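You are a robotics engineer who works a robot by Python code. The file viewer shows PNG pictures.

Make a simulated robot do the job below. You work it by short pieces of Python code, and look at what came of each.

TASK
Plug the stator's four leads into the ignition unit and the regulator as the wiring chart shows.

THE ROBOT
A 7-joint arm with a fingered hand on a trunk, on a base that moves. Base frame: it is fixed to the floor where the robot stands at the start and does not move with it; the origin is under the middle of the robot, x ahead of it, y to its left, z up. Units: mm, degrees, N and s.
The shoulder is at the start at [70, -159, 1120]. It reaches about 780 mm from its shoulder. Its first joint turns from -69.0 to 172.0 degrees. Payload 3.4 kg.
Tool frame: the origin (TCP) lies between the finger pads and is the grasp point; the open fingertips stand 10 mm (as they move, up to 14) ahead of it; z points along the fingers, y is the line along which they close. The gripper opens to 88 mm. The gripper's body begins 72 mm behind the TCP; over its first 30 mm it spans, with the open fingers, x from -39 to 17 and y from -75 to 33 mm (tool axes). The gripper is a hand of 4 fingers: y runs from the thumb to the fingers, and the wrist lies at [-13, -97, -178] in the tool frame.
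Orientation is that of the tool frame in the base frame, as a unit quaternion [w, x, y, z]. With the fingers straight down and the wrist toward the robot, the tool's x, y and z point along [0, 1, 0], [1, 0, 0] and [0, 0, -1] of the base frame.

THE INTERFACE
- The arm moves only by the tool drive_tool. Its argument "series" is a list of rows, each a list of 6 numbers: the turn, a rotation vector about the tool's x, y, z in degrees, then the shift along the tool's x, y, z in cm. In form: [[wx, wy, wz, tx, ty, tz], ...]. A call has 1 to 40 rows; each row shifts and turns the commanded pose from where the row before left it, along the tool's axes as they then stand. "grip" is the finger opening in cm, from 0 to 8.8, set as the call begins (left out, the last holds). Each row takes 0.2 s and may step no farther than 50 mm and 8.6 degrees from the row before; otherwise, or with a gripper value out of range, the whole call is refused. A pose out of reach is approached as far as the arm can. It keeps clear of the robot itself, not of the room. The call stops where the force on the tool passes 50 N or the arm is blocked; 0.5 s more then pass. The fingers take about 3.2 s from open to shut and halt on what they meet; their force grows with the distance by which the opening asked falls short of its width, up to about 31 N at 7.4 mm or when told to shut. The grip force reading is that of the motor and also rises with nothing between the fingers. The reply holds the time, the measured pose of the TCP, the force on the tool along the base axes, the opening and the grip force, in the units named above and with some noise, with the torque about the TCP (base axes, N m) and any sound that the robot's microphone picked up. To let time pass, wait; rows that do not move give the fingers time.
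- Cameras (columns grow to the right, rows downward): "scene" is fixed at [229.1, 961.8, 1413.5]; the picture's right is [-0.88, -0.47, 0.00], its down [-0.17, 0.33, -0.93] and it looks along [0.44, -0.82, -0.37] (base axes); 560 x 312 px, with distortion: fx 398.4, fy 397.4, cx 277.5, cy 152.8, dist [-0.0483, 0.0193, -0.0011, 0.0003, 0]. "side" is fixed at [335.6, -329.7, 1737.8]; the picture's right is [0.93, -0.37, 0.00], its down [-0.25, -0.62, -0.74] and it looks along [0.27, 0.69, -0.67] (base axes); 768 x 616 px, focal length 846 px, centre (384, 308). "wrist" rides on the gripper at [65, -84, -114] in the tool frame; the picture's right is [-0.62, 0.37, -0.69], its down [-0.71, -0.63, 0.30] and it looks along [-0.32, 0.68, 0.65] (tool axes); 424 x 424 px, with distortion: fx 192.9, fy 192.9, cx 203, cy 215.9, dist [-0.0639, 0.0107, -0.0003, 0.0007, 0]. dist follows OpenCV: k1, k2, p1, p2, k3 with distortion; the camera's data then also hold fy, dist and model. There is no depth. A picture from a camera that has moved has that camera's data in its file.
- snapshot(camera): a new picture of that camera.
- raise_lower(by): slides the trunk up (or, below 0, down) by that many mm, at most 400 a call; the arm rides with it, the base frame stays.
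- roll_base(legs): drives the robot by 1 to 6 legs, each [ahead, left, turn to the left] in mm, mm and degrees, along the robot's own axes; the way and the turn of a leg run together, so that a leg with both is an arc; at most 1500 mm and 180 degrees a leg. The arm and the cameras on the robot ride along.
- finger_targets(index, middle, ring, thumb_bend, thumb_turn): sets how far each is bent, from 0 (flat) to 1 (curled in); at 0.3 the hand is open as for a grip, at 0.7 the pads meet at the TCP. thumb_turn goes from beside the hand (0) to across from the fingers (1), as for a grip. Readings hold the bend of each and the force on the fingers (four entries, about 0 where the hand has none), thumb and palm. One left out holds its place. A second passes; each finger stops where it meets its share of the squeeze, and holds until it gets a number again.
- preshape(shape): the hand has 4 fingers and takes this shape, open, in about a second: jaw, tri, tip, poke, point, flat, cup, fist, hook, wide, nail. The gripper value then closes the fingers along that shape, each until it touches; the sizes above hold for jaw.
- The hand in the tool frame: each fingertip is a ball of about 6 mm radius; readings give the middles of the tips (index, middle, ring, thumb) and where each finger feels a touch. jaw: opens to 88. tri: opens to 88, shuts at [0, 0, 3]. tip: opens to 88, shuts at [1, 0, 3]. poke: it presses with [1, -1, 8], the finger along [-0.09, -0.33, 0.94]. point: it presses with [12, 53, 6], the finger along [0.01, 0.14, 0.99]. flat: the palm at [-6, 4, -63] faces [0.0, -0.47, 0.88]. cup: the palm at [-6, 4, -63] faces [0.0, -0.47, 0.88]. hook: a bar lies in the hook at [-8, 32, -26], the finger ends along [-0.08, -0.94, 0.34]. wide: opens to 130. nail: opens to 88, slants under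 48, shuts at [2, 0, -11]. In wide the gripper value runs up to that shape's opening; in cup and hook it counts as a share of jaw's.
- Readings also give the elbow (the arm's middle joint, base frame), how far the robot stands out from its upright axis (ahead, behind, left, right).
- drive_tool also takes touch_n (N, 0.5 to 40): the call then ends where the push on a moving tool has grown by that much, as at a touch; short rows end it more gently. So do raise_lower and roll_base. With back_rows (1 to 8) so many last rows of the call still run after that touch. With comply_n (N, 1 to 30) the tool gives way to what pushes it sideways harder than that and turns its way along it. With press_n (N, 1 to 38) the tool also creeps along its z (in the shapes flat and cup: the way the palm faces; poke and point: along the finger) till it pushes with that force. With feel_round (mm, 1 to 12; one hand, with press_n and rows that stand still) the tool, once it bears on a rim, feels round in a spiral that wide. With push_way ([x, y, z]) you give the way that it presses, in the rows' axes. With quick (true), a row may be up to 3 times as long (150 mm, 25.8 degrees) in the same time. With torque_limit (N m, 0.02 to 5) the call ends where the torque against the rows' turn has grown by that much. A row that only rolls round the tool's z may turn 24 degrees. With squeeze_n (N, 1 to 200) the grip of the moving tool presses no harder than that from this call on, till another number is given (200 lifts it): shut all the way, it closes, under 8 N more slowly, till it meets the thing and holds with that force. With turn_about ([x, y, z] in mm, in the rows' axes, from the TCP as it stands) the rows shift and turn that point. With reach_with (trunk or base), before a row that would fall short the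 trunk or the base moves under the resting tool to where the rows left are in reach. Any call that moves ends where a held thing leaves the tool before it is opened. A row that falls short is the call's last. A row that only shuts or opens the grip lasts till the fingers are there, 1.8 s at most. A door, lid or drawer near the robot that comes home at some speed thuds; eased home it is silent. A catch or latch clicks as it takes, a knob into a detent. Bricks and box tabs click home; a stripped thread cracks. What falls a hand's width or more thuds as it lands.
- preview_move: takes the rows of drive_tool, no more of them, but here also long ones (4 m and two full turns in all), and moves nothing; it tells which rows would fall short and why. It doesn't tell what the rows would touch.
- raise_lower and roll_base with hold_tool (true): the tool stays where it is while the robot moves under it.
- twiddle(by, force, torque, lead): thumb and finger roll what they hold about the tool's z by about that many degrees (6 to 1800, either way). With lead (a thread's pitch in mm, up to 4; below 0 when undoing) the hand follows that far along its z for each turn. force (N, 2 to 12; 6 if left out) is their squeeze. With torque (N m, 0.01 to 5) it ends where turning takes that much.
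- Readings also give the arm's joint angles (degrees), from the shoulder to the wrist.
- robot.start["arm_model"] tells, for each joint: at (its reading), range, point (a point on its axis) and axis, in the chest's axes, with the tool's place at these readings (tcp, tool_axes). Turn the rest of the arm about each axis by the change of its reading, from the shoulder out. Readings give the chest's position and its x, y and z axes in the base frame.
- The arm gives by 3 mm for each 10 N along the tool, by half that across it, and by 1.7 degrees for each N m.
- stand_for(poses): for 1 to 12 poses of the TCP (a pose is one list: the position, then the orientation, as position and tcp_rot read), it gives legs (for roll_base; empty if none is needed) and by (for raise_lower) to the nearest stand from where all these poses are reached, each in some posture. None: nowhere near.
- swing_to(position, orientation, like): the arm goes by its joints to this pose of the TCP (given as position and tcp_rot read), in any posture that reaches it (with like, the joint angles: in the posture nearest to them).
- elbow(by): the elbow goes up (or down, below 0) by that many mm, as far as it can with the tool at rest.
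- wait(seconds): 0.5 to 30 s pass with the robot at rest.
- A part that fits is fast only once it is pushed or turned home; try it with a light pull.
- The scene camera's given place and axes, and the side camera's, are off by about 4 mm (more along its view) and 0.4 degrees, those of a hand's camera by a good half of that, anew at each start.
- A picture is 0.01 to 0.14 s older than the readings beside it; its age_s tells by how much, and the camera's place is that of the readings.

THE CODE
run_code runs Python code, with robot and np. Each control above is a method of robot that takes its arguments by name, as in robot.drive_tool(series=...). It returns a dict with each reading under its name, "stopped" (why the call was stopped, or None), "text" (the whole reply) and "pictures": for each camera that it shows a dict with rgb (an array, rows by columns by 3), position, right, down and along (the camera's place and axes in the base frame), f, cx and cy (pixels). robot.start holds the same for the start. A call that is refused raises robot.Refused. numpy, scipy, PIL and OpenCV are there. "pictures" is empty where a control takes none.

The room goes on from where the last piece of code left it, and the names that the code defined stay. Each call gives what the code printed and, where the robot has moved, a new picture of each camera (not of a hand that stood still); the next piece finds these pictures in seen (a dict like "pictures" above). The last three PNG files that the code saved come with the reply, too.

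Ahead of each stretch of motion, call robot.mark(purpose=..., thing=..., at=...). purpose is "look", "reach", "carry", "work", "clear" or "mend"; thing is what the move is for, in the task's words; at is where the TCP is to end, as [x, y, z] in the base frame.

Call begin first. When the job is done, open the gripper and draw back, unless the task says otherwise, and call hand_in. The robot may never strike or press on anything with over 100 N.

Request:
begin()

```text
The code runs in /workdir/runs/start0.
time_s: 0.0
position: [378.2, -102.1, 1205.6]
tcp_rot: [0.0, 0.706, 0.708, 0.0]
force: [0.1, -0.2, 0.4]
torque: [0.0, 0.01, 0.02]
gripper_width: 87.7
finger_force: 0.1
shape: jaw
bend: [0.3, 0.3, 0.3, 0.3, 0.97]
finger forces: [0.0, 0.1, 0.0, 0.1, 0.0, 0.0]
fingertips: [[4.5, 48.7, 1.7], [-8.8, 50.0, 3.6], [-22.9, 50.3, 0.4], [0.3, -50.4, 0.3]]
joint angles: [169.6, 48.0, 57.4, 118.7, -65.2, -78.8, 60.2]
elbow: [122.7, -349.6, 1318.1]
trunk travel left (down, up): [-743.0, 97.0]
robot x, y, heading: [-0.4, -1.1, 0.1]
stands out: [443.0, 225.0, 222.0, 424.0]
chest position: [1.2, -1.6, 1120.7]
chest axes: [[1.0, 0.0, -0.0001], [0.0, 1.0, 0.0012], [0.0001, -0.0012, 1.0]]
at 0 s; pictures: scene, wrist, side
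```

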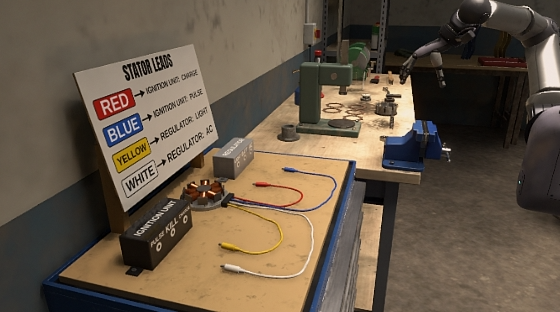

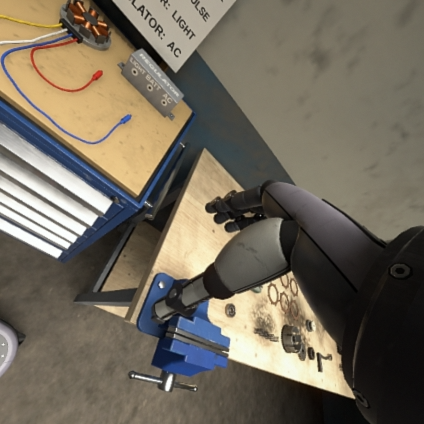

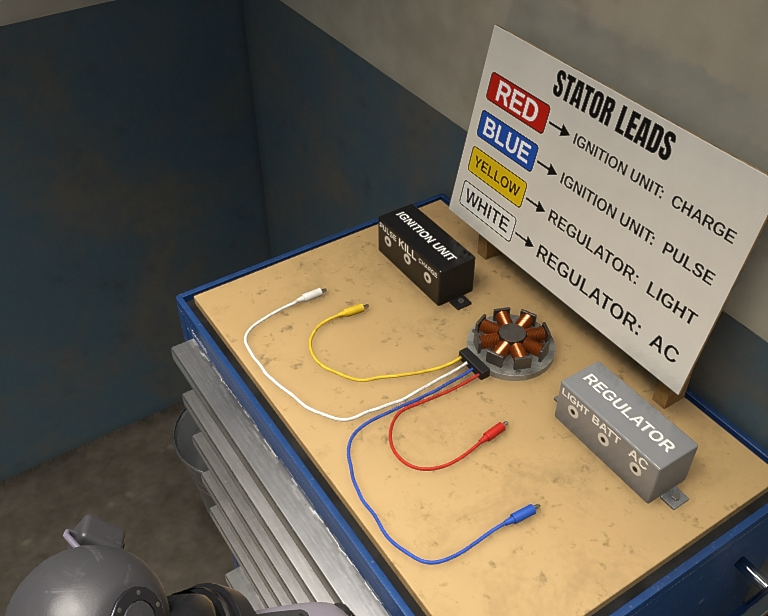

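```python
import cv2, json
from PIL import Image
S=robot.start
print(S.keys())
for k,v in S.items():
    if k not in('pictures','text'): print(k,v)
for c,p in S['pictures'].items():
    print(c,{k:(v if k!='rgb' else v.shape) for k,v in p.items()})
def crop(p,x0,y0,x1,y1,s,name):
    im=p['rgb'][y0:y1,x0:x1]
    im=cv2.resize(im,None,fx=s,fy=s,interpolation=cv2.INTER_CUBIC)
    Image.fromarray(im).save(name)
P0=S['pictures']
crop(P0['side'],280,180,560,400,4,'a.png')
crop(P0['side'],440,330,720,550,4,'b.png')
crop(P0['scene'],100,120,360,300,5,'c.png')
```

```text
dict_keys(['stopped', 'text', 'time_s', 'position', 'tcp_rot', 'force', 'torque', 'gripper_width', 'finger_force', 'shape', 'bend', 'finger forces', 'fingertips', 'joint angles', 'elbow', 'trunk travel left (down, up)', 'robot x, y, heading', 'stands out', 'chest position', 'chest axes', 'pictures', 'arm_model'])
stopped None
time_s 0.0
position [378.2, -102.1, 1205.6]
tcp_rot [0.0, 0.706, 0.708, 0.0]
force [0.1, -0.2, 0.4]
torque [0.0, 0.01, 0.02]
gripper_width 87.7
finger_force 0.1
shape jaw
bend [0.3, 0.3, 0.3, 0.3, 0.97]
finger forces [0.0, 0.1, 0.0, 0.1, 0.0, 0.0]
fingertips [[4.5, 48.7, 1.7], [-8.8, 50.0, 3.6], [-22.9, 50.3, 0.4], [0.3, -50.4, 0.3]]
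joint angles [169.6, 48.0, 57.4, 118.7, -65.2, -78.8, 60.2]
elbow [122.7, -349.6, 1318.1]
trunk travel left (down, up) [-743.0, 97.0]
robot x, y, heading [-0.4, -1.1, 0.1]
stands out [443.0, 225.0, 222.0, 424.0]
chest position [1.2, -1.6, 1120.7]
chest axes [[1.0, 0.0, -0.0001], [0.0, 1.0, 0.0012], [0.0001, -0.0012, 1.0]]
arm_model {'at': [169.6, 47.99, 57.45, 118.68, -65.2, -78.83, 60.16], 'range': [[-66.0, 170.0], [-23.0, 147.0], [-147.0, 147.0], [2.0, 144.0], [-164.0, 164.0], [-115.0, 115.0], [-172.0, 172.0]], 'point': [[69.9, -90.8, 0.4], [69.9, -157.5, 0.5], [80.1, -219.8, 55.8], [122.1, -349.0, 199.6], [181.2, -280.2, 236.2], [281.7, -110.9, 263.7], [314.7, -110.9, 219.7]], 'axis': [[0.0, -1.0, 0.0012], [0.9836, -0.0002, -0.1805], [0.1208, -0.7423, 0.6591], [-0.7569, 0.3607, 0.545], [0.5055, 0.8517, 0.1383], [0.6936, -0.4964, 0.522], [0.6015, 0.0002, -0.7989]], 'slides': [False, False, False, False, False, False, False], 'tcp': [378.5, -98.3, 85.8], 'tool_axes': [[-0.0011, 1.0, -0.0006], [1.0, 0.0011, -0.0004], [-0.0004, -0.0006, -1.0]]}
scene {'position': array([ 229.1,  961.8, 1413.5]), 'right': array([-0.8826, -0.4701,  0.    ]), 'down': array([-0.1739,  0.3266, -0.929 ]), 'along': array([ 0.4367, -0.82  , -0.37  ]), 'f': 398.4, 'cx': 277.5, 'cy': 152.8, 'fy': 397.4, 'dist': array([-0.0483,  0.0193, -0.0011,  0.0003,  0.    ]), 'model': 'radial', 'age_s': 0.097, 'rgb': (312, 560, 3)}
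wrist {'position': array([ 295.8,  -36.4, 1319.2]), 'right': array([ 0.3702, -0.6199,  0.6919]), 'down': array([-0.6292, -0.7153, -0.3041]), 'along': array([ 0.6834, -0.3227, -0.6548]), 'f': 192.9, 'cx': 203.0, 'cy': 215.9, 'fy': 192.9, 'dist': array([-0.0639,  0.0107, -0.0003,  0.0007,  0.    ]), 'model': 'radial', 'age_s': 0.091, 'rgb': (424, 424, 3)}
side {'position': array([ 335.6, -329.7, 1737.8]), 'right': array([ 0.9296, -0.3685,  0.    ]), 'down': array([-0.2469, -0.6228, -0.7424]), 'along': array([ 0.2736,  0.6902, -0.67  ]), 'f': 846.2, 'cx': 384.0, 'cy': 308.0, 'age_s': 0.093, 'rgb': (616, 768, 3)}
at 0 s; pictures: a.png, b.png, c.png
```

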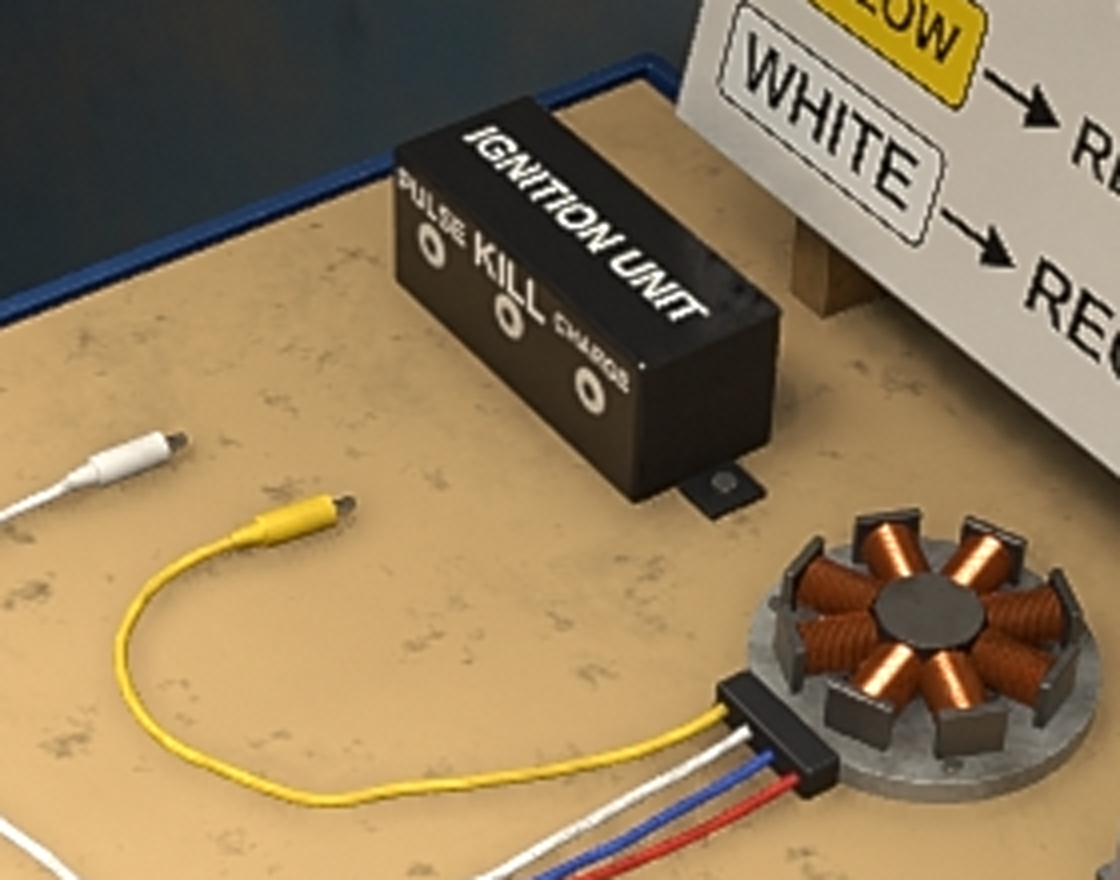

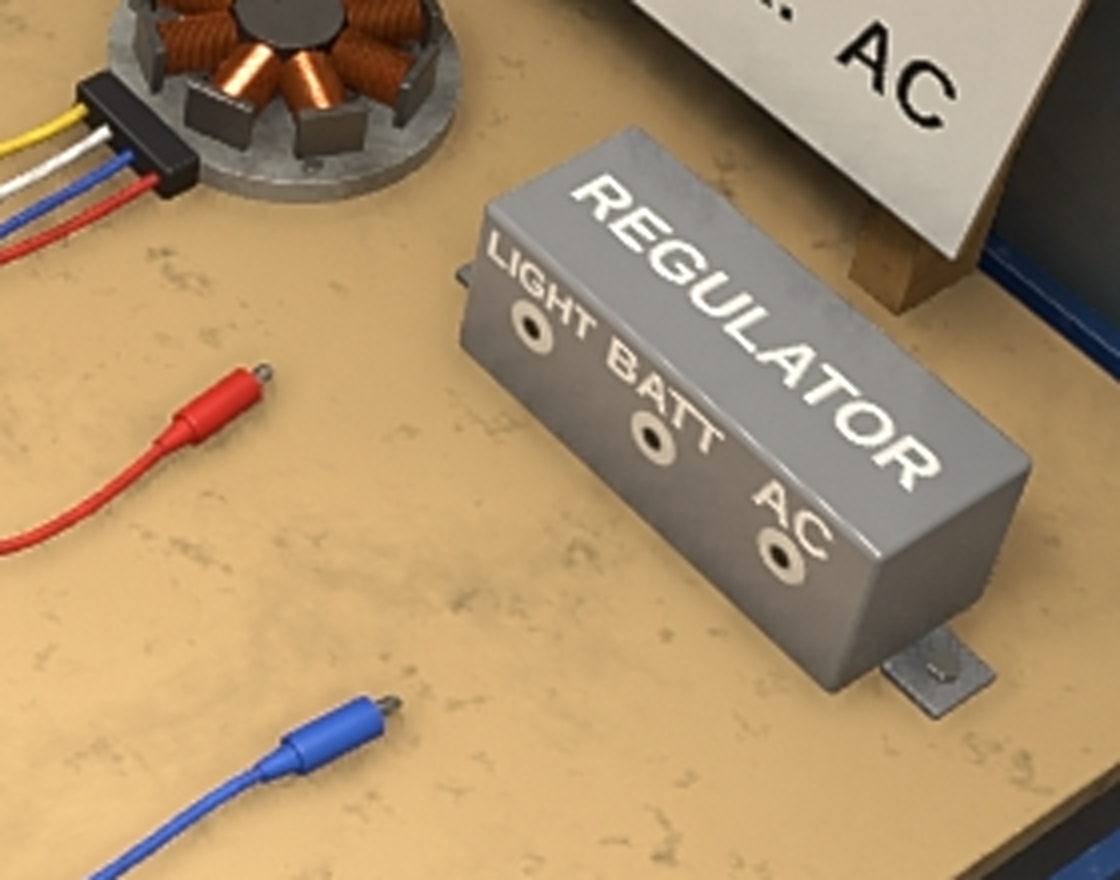

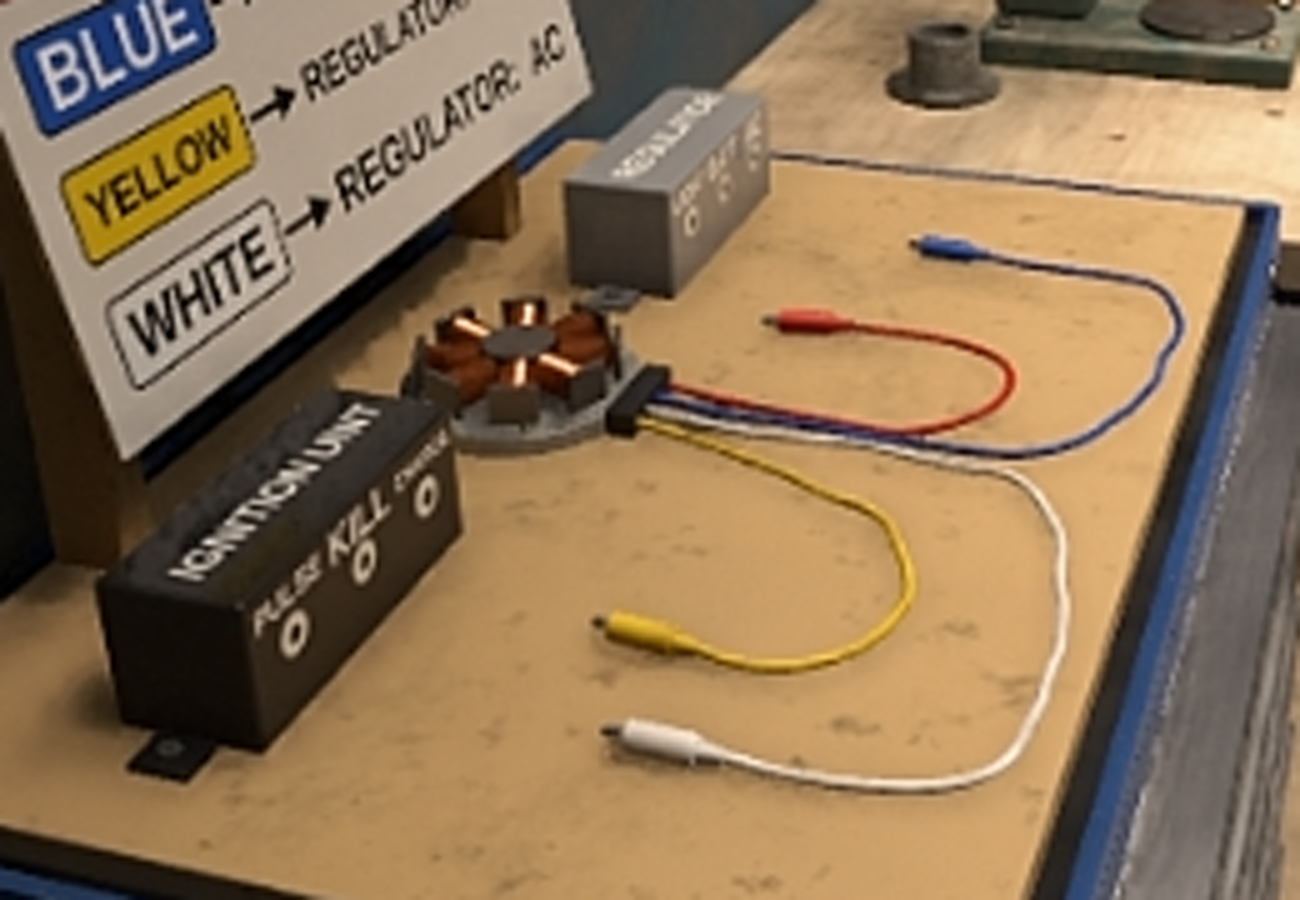

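```python
from scipy.spatial.transform import Rotation as Rot
from scipy.optimize import least_squares
np.set_printoptions(precision=2,suppress=True,linewidth=160)
def avgsnap(c,n=6):
    ps=[robot.snapshot(camera=c)['pictures'][c] for i in range(n)]
    p=dict(ps[-1]); p['rgb']=np.clip(np.mean([q['rgb'].astype(float) for q in ps],0)+.5,0,255).astype(np.uint8)
    for k in('position','right','down','along'): p[k]=np.mean([q[k] for q in ps],0)
    return p
def KD(p):
    K=np.array([[p['f'],0,p['cx']],[0,p.get('fy',p['f']),p['cy']],[0,0,1.]])
    return K,np.array(p.get('dist',np.zeros(5)),float)
def CR(p): return np.array([p['right'],p['down'],p['along']])
def proj(p,X):
    X=np.atleast_2d(np.array(X,float)); K,D=KD(p)
    Xc=(X-p['position'])@CR(p).T
    return cv2.projectPoints(Xc,np.zeros(3),np.zeros(3),K,D)[0].reshape(-1,2)
def ray(p,uv):
    K,D=KD(p)
    n=cv2.undistortPointsIter(np.array([[uv]],float),K,D,None,None,(3,50,1e-9)).ravel()
    d=CR(p).T@np.array([n[0],n[1],1]); return d/np.linalg.norm(d)
def tri(obs):
    A=np.zeros((3,3));b=np.zeros(3)
    for p,uv in obs:
        d=ray(p,uv);M=np.eye(3)-np.outer(d,d);A+=M;b+=M@p['position']
    X=np.linalg.solve(A,b)
    return X,[proj(p,X)[0]-uv for p,uv in obs]
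def onz(p,uv,z):
    d=ray(p,uv);return p['position']+d*(z-p['position'][2])/d[2]
A0={c:avgsnap(c,8) for c in('scene','side','wrist')}
def gcrop(p,x0,y0,x1,y1,s,name=None,pts=None,step=10,gain=1):
    im=p['rgb'][y0:y1,x0:x1]
    im=cv2.resize(im,None,fx=s,fy=s,interpolation=cv2.INTER_CUBIC)
    if gain!=1: im=np.clip(255*(im/255.)**(1/gain),0,255).astype(np.uint8)
    im=im.copy()
    for x in range((x0//step+1)*step,x1,step):
        X=int((x-x0+.5)*s);cv2.line(im,(X,0),(X,8),(0,255,0),1);cv2.putText(im,str(x),(X-12,20),0,.4,(0,255,0),1)
    for y in range((y0//step+1)*step,y1,step):
        Y=int((y-y0+.5)*s);cv2.line(im,(0,Y),(8,Y),(0,255,0),1);cv2.putText(im,str(y),(10,Y+4),0,.4,(0,255,0),1)
    if pts is not None:
        for u,v in pts:
            cv2.drawMarker(im,(int((u-x0+.5)*s),int((v-y0+.5)*s)),(255,0,255),cv2.MARKER_CROSS,9,1)
    if name: Image.fromarray(im).save(name)
    return im
gcrop(A0['side'],370,195,490,315,9,'a.png')
gcrop(A0['scene'],110,130,270,285,7,'b.png')
gcrop(A0['wrist'],40,0,210,150,7,'c.png')
print(robot.snapshot(camera='side')['text'])
```

```text
taken
at 0 s; pictures: a.png, b.png, c.png
```

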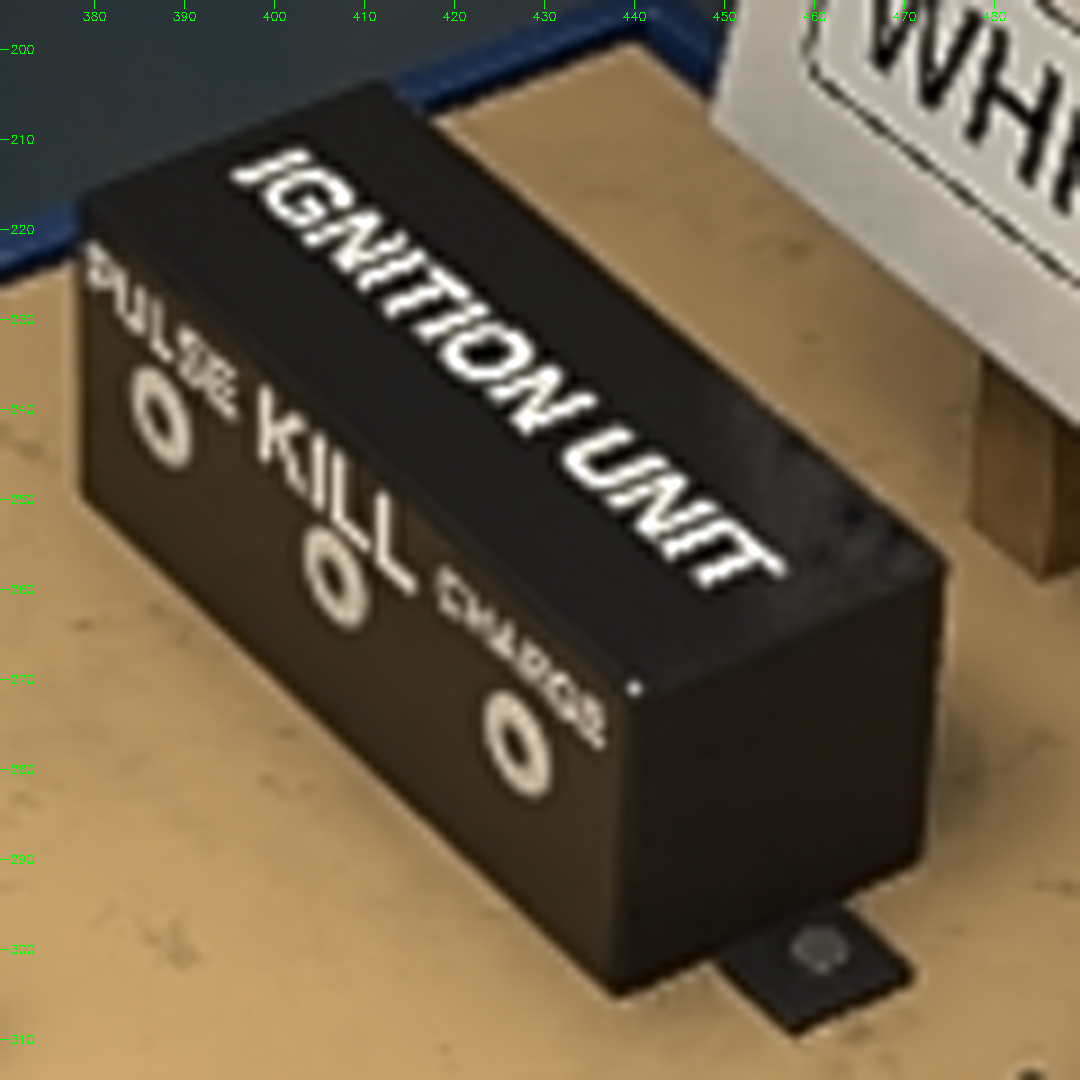

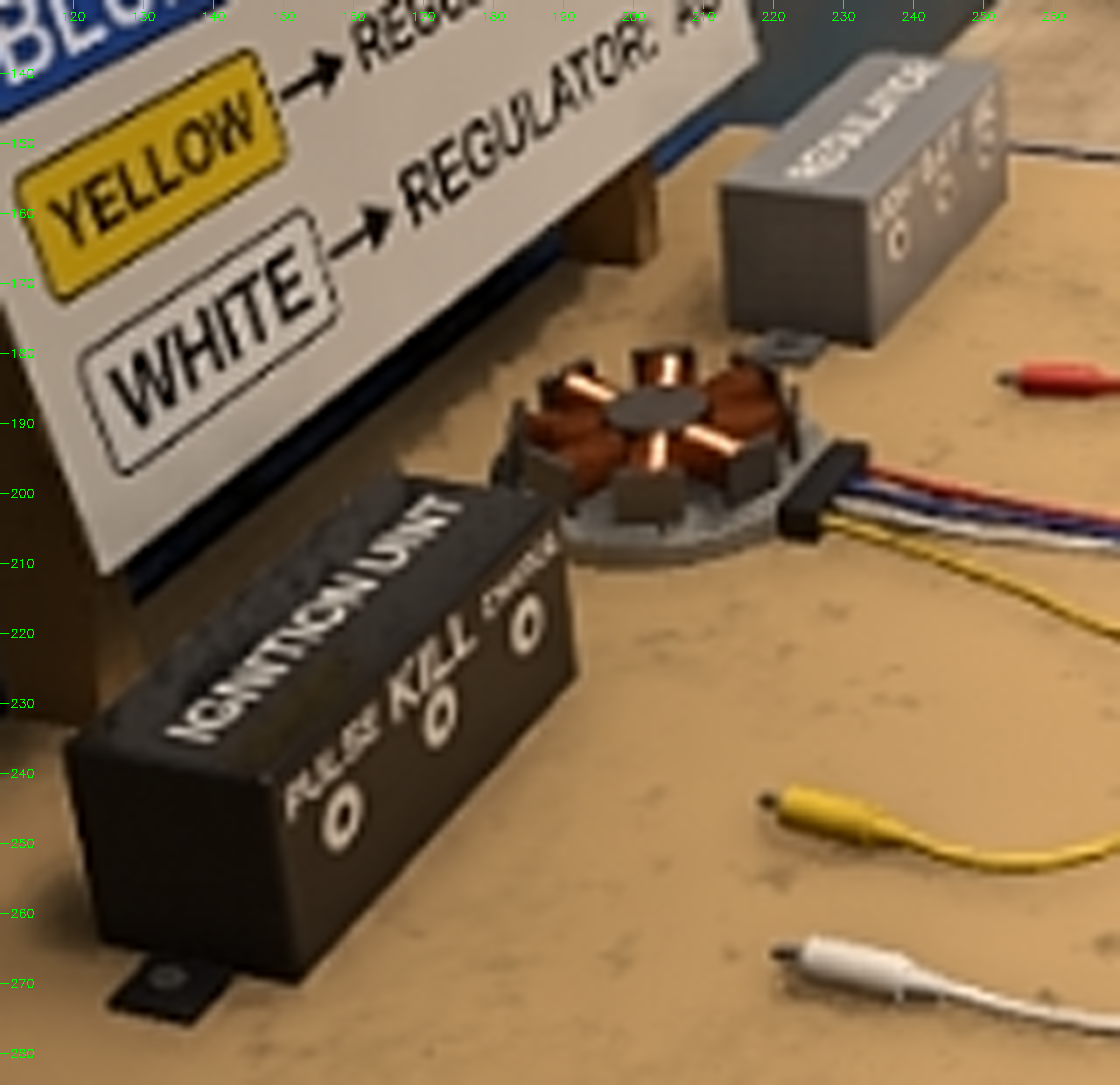

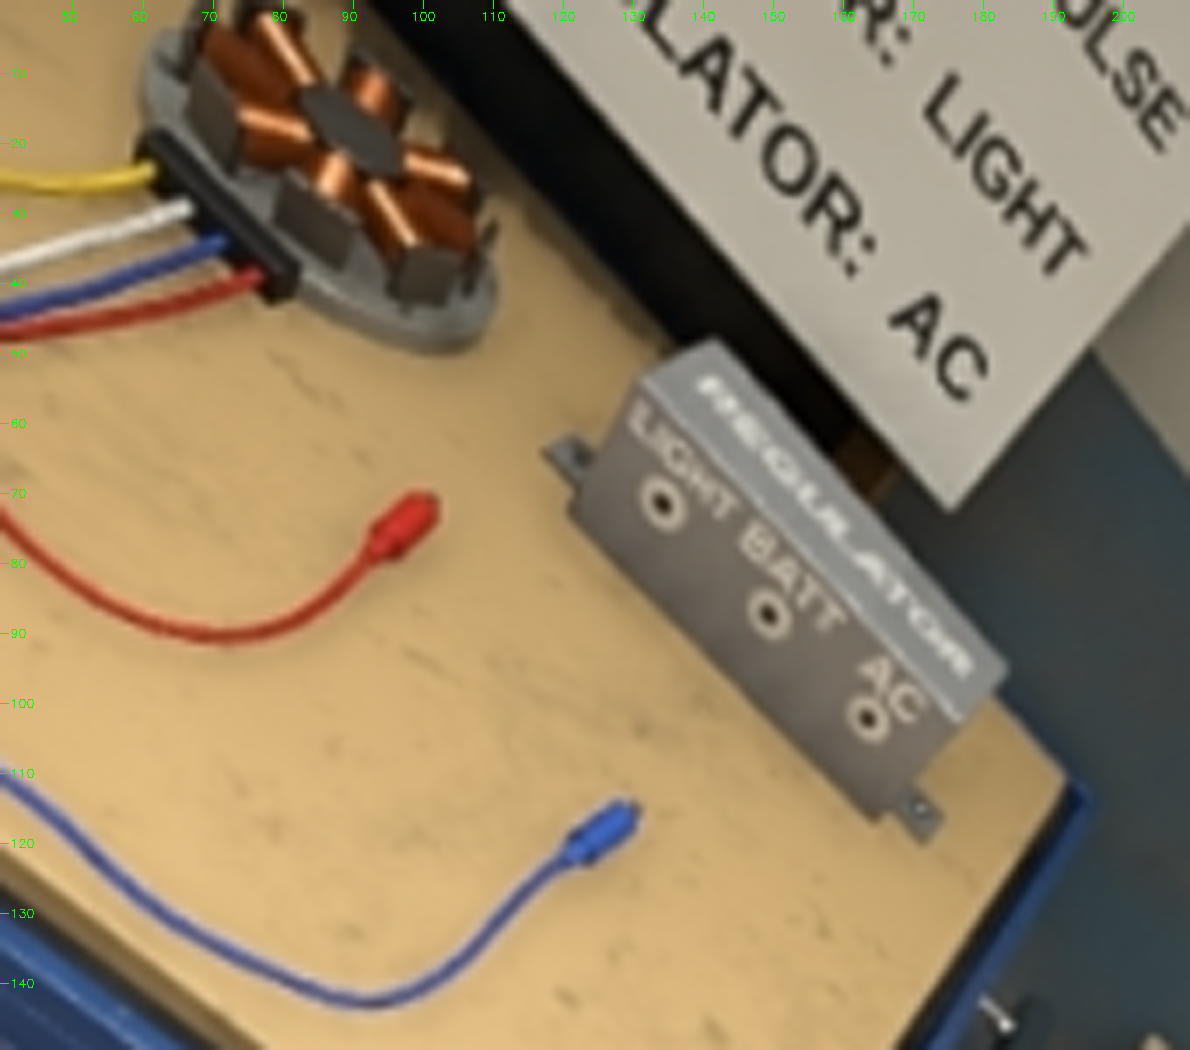

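```python
gcrop(A0['side'],545,355,705,515,7,'a.png')
ims=[gcrop(A0['side'],x,y,x+50,y+36,12) for x,y in[(285,277),(326,292),(468,414),(498,496)]]
Image.fromarray(np.vstack([np.hstack(ims[:2]),np.hstack(ims[2:])])).save('b.png')
ims=[gcrop(A0['scene'],x,y,x+40,y+24,15) for x,y in[(215,256),(212,234),(245,172),(272,158)]]
Image.fromarray(np.vstack([np.hstack(ims[:2]),np.hstack(ims[2:])])).save('c.png')
```

```text
at 0 s; pictures: a.png, b.png, c.png
```

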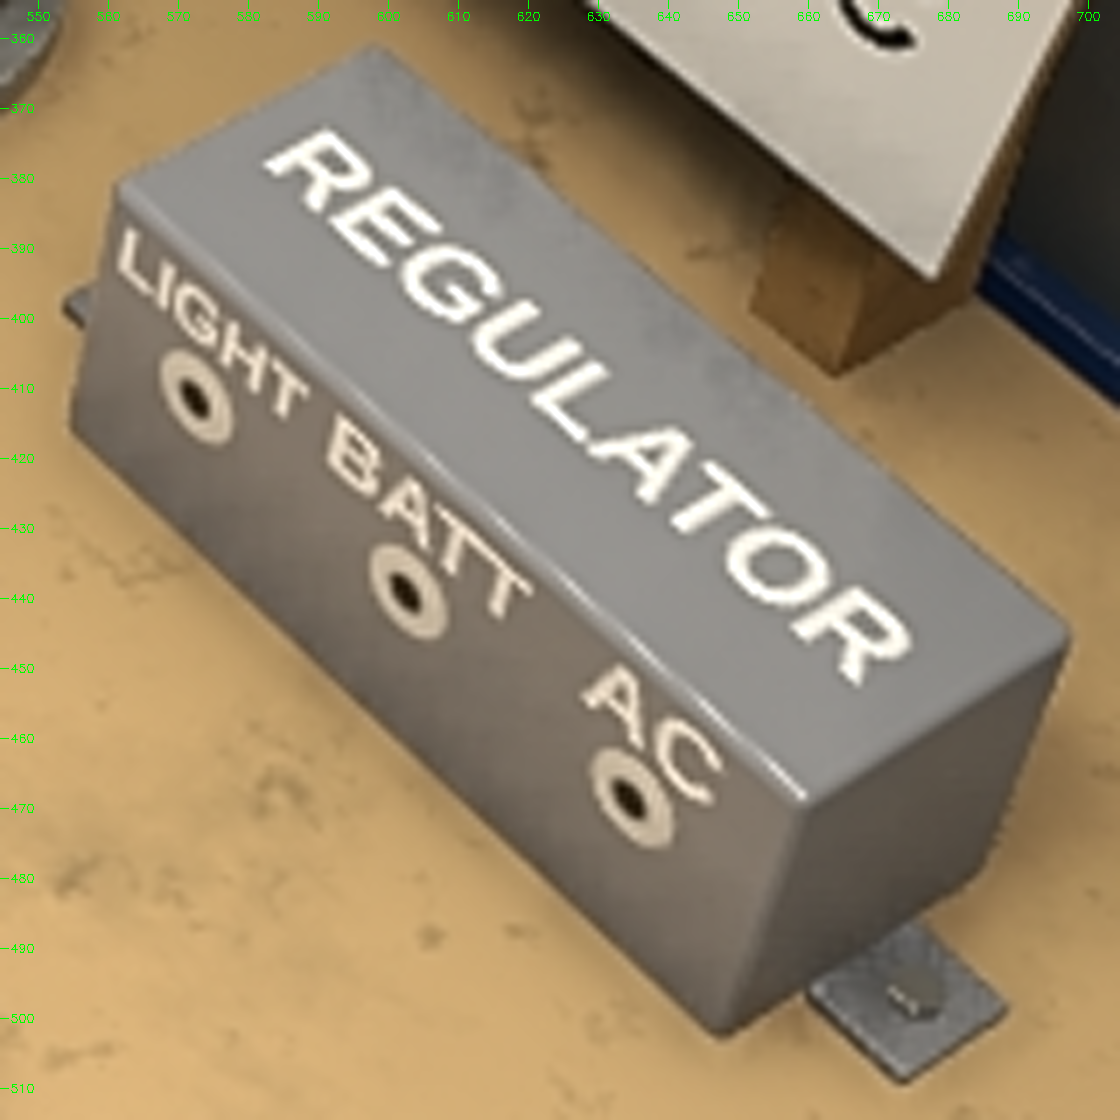

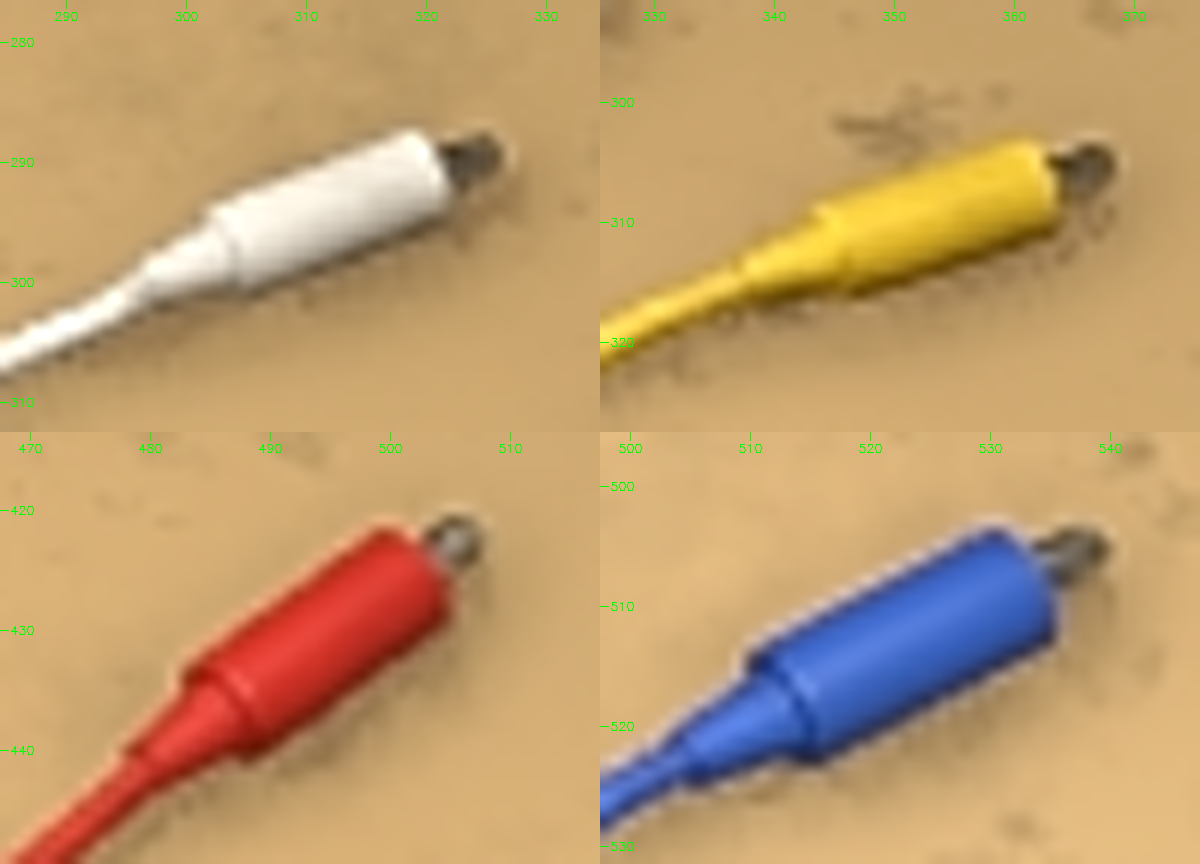

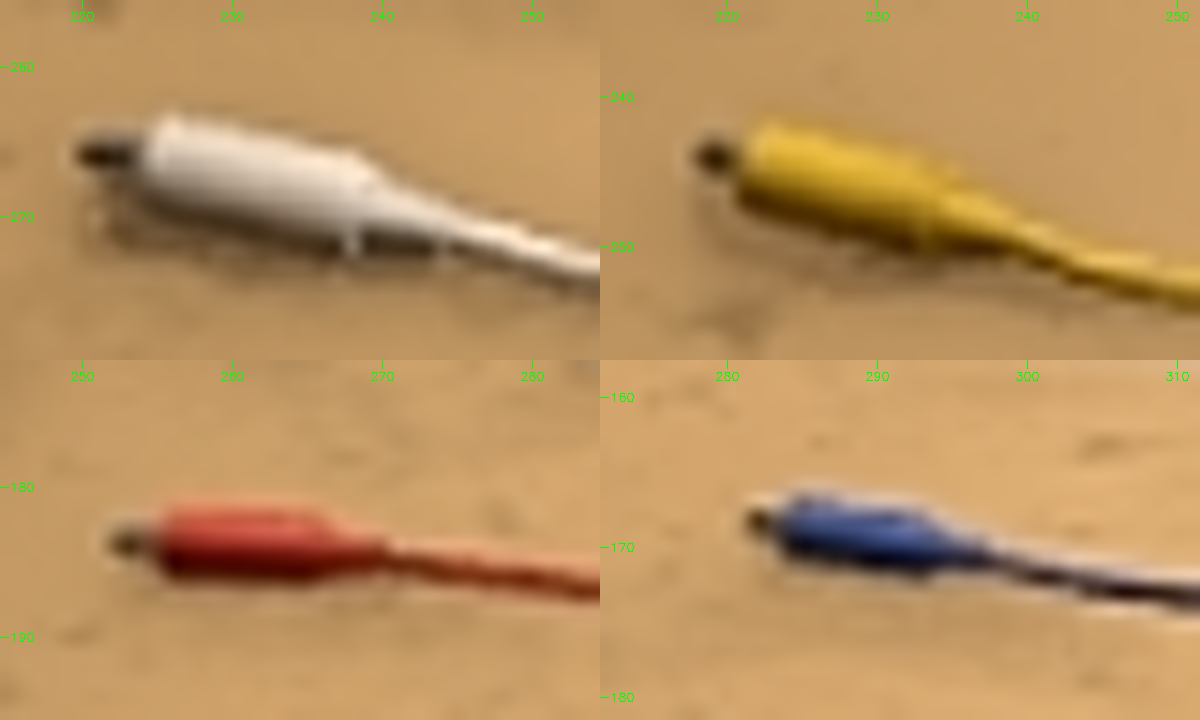

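```python
def c2(x0,y0,s): return lambda X,Y:(x0+X/s-.5,y0+Y/s-.5)
a=c2(370,195,9); b=c2(110,130,7); w=c2(40,0,7); r=c2(545,355,7)
OB={
'PULSE':dict(side=a(161,417),scene=b(342,817)),
'KILL':dict(side=a(335,578),scene=b(439,717)),
'CHARGE':dict(side=a(517,744),scene=b(526,626)),
'LIGHT':dict(side=r(197,397),scene=b(897,240),wrist=w(663,503)),
'BATT':dict(side=r(407,592),scene=b(945,193),wrist=w(769,614)),
'AC':dict(side=r(631,798),scene=b(989,149),wrist=w(868,719)),
'ig_topFR':dict(side=a(635,688),scene=b(560,492)),
'ig_botFR':dict(side=a(618,997),scene=b(579,678)),
'ig_botFL':dict(side=a(80,495),scene=b(300,984)),
'ig_topFL':dict(side=a(78,200),scene=b(268,777)),
'rg_topFL':dict(side=r(118,186),scene=b(866,198),wrist=w(642,378)),
'rg_botFL':dict(side=r(69,427),scene=b(873,347),wrist=w(567,512)),
'rg_topFR':dict(side=r(806,800),scene=b(1002,66),wrist=w(960,720)),
'rg_botFR':dict(side=r(722,1040),scene=b(1008,200),wrist=w(875,824)),
'rg_topBL':dict(side=r(375,43),scene=b(720,183),wrist=w(716,337)),
'W_tip':dict(side=(324.5,289.3),scene=(221,265.8)),
'Y_tip':dict(side=(366.4,305.2),scene=(219.1,244)),
'R_tip':dict(side=(505.6,422.6),scene=(253,183.7)),
'B_tip':dict(side=(537.8,505.3),scene=(282.3,168.3)),
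'W_tail':dict(side=(296.5,300),scene=(244.5,270.5)),
'Y_tail':dict(side=(337.7,314.7),scene=(239,249.3)),
'R_tail':dict(side=(479.3,441.3),scene=(270.3,184.6)),
'B_tail':dict(side=(504.5,522.8),scene=(297.3,170.7)),
}
X0={}
for k,o in OB.items():
    X,e=tri([(A0[c],np.array(uv)) for c,uv in o.items()]);X0[k]=X;print(k,X,np.array(e).ravel())
```

```text
PULSE [ 686.93  548.36 1008.66] [-1.24  1.58 -1.25 -1.01]
KILL [ 696.87  501.75 1008.31] [-1.27  1.59 -1.16 -0.94]
CHARGE [ 706.63  455.18 1008.6 ] [-1.31  1.62 -1.1  -0.9 ]
LIGHT [ 765.62  177.39 1010.29] [-0.03  1.44 -0.77 -1.28 -1.2   0.29]
BATT [ 774.75  130.46 1010.5 ] [-0.32  1.51 -0.81 -1.31 -1.11  0.38]
AC [ 783.94   83.58 1010.79] [-0.58  1.78 -0.83 -1.27 -1.    0.32]
ig_topFR [ 712.77  429.4  1037.2 ] [-1.35  1.74 -1.09 -0.92]
ig_botFR [712.59 429.97 976.42] [-1.71  2.01 -1.36 -1.07]
ig_botFL [682.65 573.12 976.22] [-1.33  1.62 -1.39 -1.08]
ig_topFL [ 682.92  572.36 1035.69] [-0.96  1.31 -1.04 -0.87]
rg_topFL [ 761.44  201.82 1036.91] [ 0.23  1.67 -0.76 -1.37 -1.38  0.16]
rg_botFL [761.44 202.24 978.17] [ 0.01  1.21 -0.87 -1.37 -1.29  0.42]
rg_topFR [ 791.48   59.76 1037.08] [-0.83  1.1  -0.75 -1.22 -0.89  0.62]
rg_botFR [791.2   58.49 978.35] [-0.35  1.66 -0.81 -1.3  -1.1   0.36]
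rg_topBL [ 816.91  214.25 1037.27] [-0.04  1.49 -0.86 -1.62 -1.35  0.48]
W_tip [580.44 512.99 981.63] [-1.24  1.2  -1.13 -0.76]
Y_tip [621.86 461.25 981.58] [-1.38  1.41 -1.14 -0.81]
R_tip [699.58 211.54 981.27] [-1.66  1.71 -0.89 -0.65]
B_tip [677.58  97.24 982.54] [-1.86  1.77 -0.83 -0.56]
W_tail [537.9  505.23 982.29] [-1.46  1.27 -1.31 -0.82]
Y_tail [579.92 457.77 981.57] [-1.47  1.38 -1.21 -0.8 ]
R_tail [658.63 197.55 982.12] [-1.73  1.66 -0.91 -0.62]
B_tail [635.52  91.68 981.85] [-1.63  1.45 -0.72 -0.45]
at 0 s; pictures: none, as the robot has not moved
```

```python
gcrop(A0['wrist'],140,160,340,340,6,'a.png',gain=1.6)
gcrop(A0['scene'],380,0,520,110,8,'b.png',gain=1.8)
gcrop(A0['side'],0,270,460,616,2.5,'c.png',step=20,gain=1.3)
for k,(s_,c_) in dict(chartBL=((449,208),(124.5,211.5)),chartBR=((678,394),(217.5,139.5)),chartTL=((495,25),(74,72)),cartFR=((440,640),(355,161))).items():
    print(k,tri([(A0['side'],np.array(s_,float)),(A0['scene'],np.array(c_,float))]))
for k,uv in dict(FL=(177,297),F2=(395,615),BL=(442,195),blk=(470,368)).items(): print(k,onz(A0['side'],uv,980))
for k,uv in dict(FR=(355,161),F2=(318,311)).items(): print(k,onz(A0['scene'],uv,980))
cab={'white':[(466,365),(430,386),(390,404),(350,419),(325,415),(295,398),(265,372),(247,345),(248,330),(262,318),(296,300)],
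'yellow':[(461,357),(430,370),(400,375),(360,380),(335,374),(315,358),(310,342),(318,325),(338,315)],
'red':[(479,374),(450,389),(420,399),(400,411),(391,432),(395,455),(412,468),(435,468),(460,456),(479,441)],
'blue':[(473,369),(440,388),(400,405),(365,424),(350,445),(351,475),(368,510),(390,542),(415,559),(440,561),(465,549),(485,533),(504,523)]}
for k,v in cab.items():
    Q=np.array([onz(A0['side'],uv,979) for uv in v]);print(k,np.linalg.norm(np.diff(Q,axis=0),axis=1).sum(),Q[:,:2].round().tolist())
```

```text
chartBL (array([ 774.76,  537.07, 1048.63]), [array([-1.3 ,  2.04]), array([-1.34, -1.24])])
chartBR (array([ 861.66,  131.03, 1045.36]), [array([-2.22,  2.87]), array([-1.03, -0.98])])
chartTL (array([ 828.53,  547.63, 1300.27]), [array([-0.53,  1.94]), array([-0.82, -1.23])])
cartFR (array([513.7 ,  -6.78, 998.05]), [array([-4.65,  3.4 ]), array([-1.77, -0.77])])
FL [392.3  575.09 980.  ]
F2 [493.81  40.96 980.  ]
BL [827.14 663.39 980.  ]
blk [703.23 308.5  980.  ]
FR [519.91 -45.92 980.  ]
F2 [390.32 531.92 980.  ]
white 468.3187722480075 [[701.0, 316.0], [645.0, 300.0], [589.0, 291.0], [537.0, 287.0], [512.0, 303.0], [487.0, 342.0], [465.0, 396.0], [457.0, 451.0], [465.0, 477.0], [488.0, 493.0], [541.0, 511.0]]
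yellow 299.24359546401536 [[702.0, 331.0], [656.0, 324.0], [618.0, 330.0], [570.0, 341.0], [545.0, 361.0], [530.0, 397.0], [533.0, 426.0], [553.0, 453.0], [584.0, 462.0]]
red 298.6826256638974 [[710.0, 296.0], [666.0, 287.0], [626.0, 285.0], [596.0, 276.0], [574.0, 251.0], [566.0, 218.0], [577.0, 195.0], [601.0, 186.0], [633.0, 190.0], [663.0, 202.0]]
blue 470.07239365386624 [[706.0, 306.0], [655.0, 292.0], [600.0, 285.0], [551.0, 273.0], [524.0, 250.0], [511.0, 211.0], [512.0, 162.0], [519.0, 117.0], [535.0, 90.0], [558.0, 78.0], [587.0, 81.0], [615.0, 91.0], [638.0, 94.0]]
at 0 s; pictures: a.png, b.png, c.png
```

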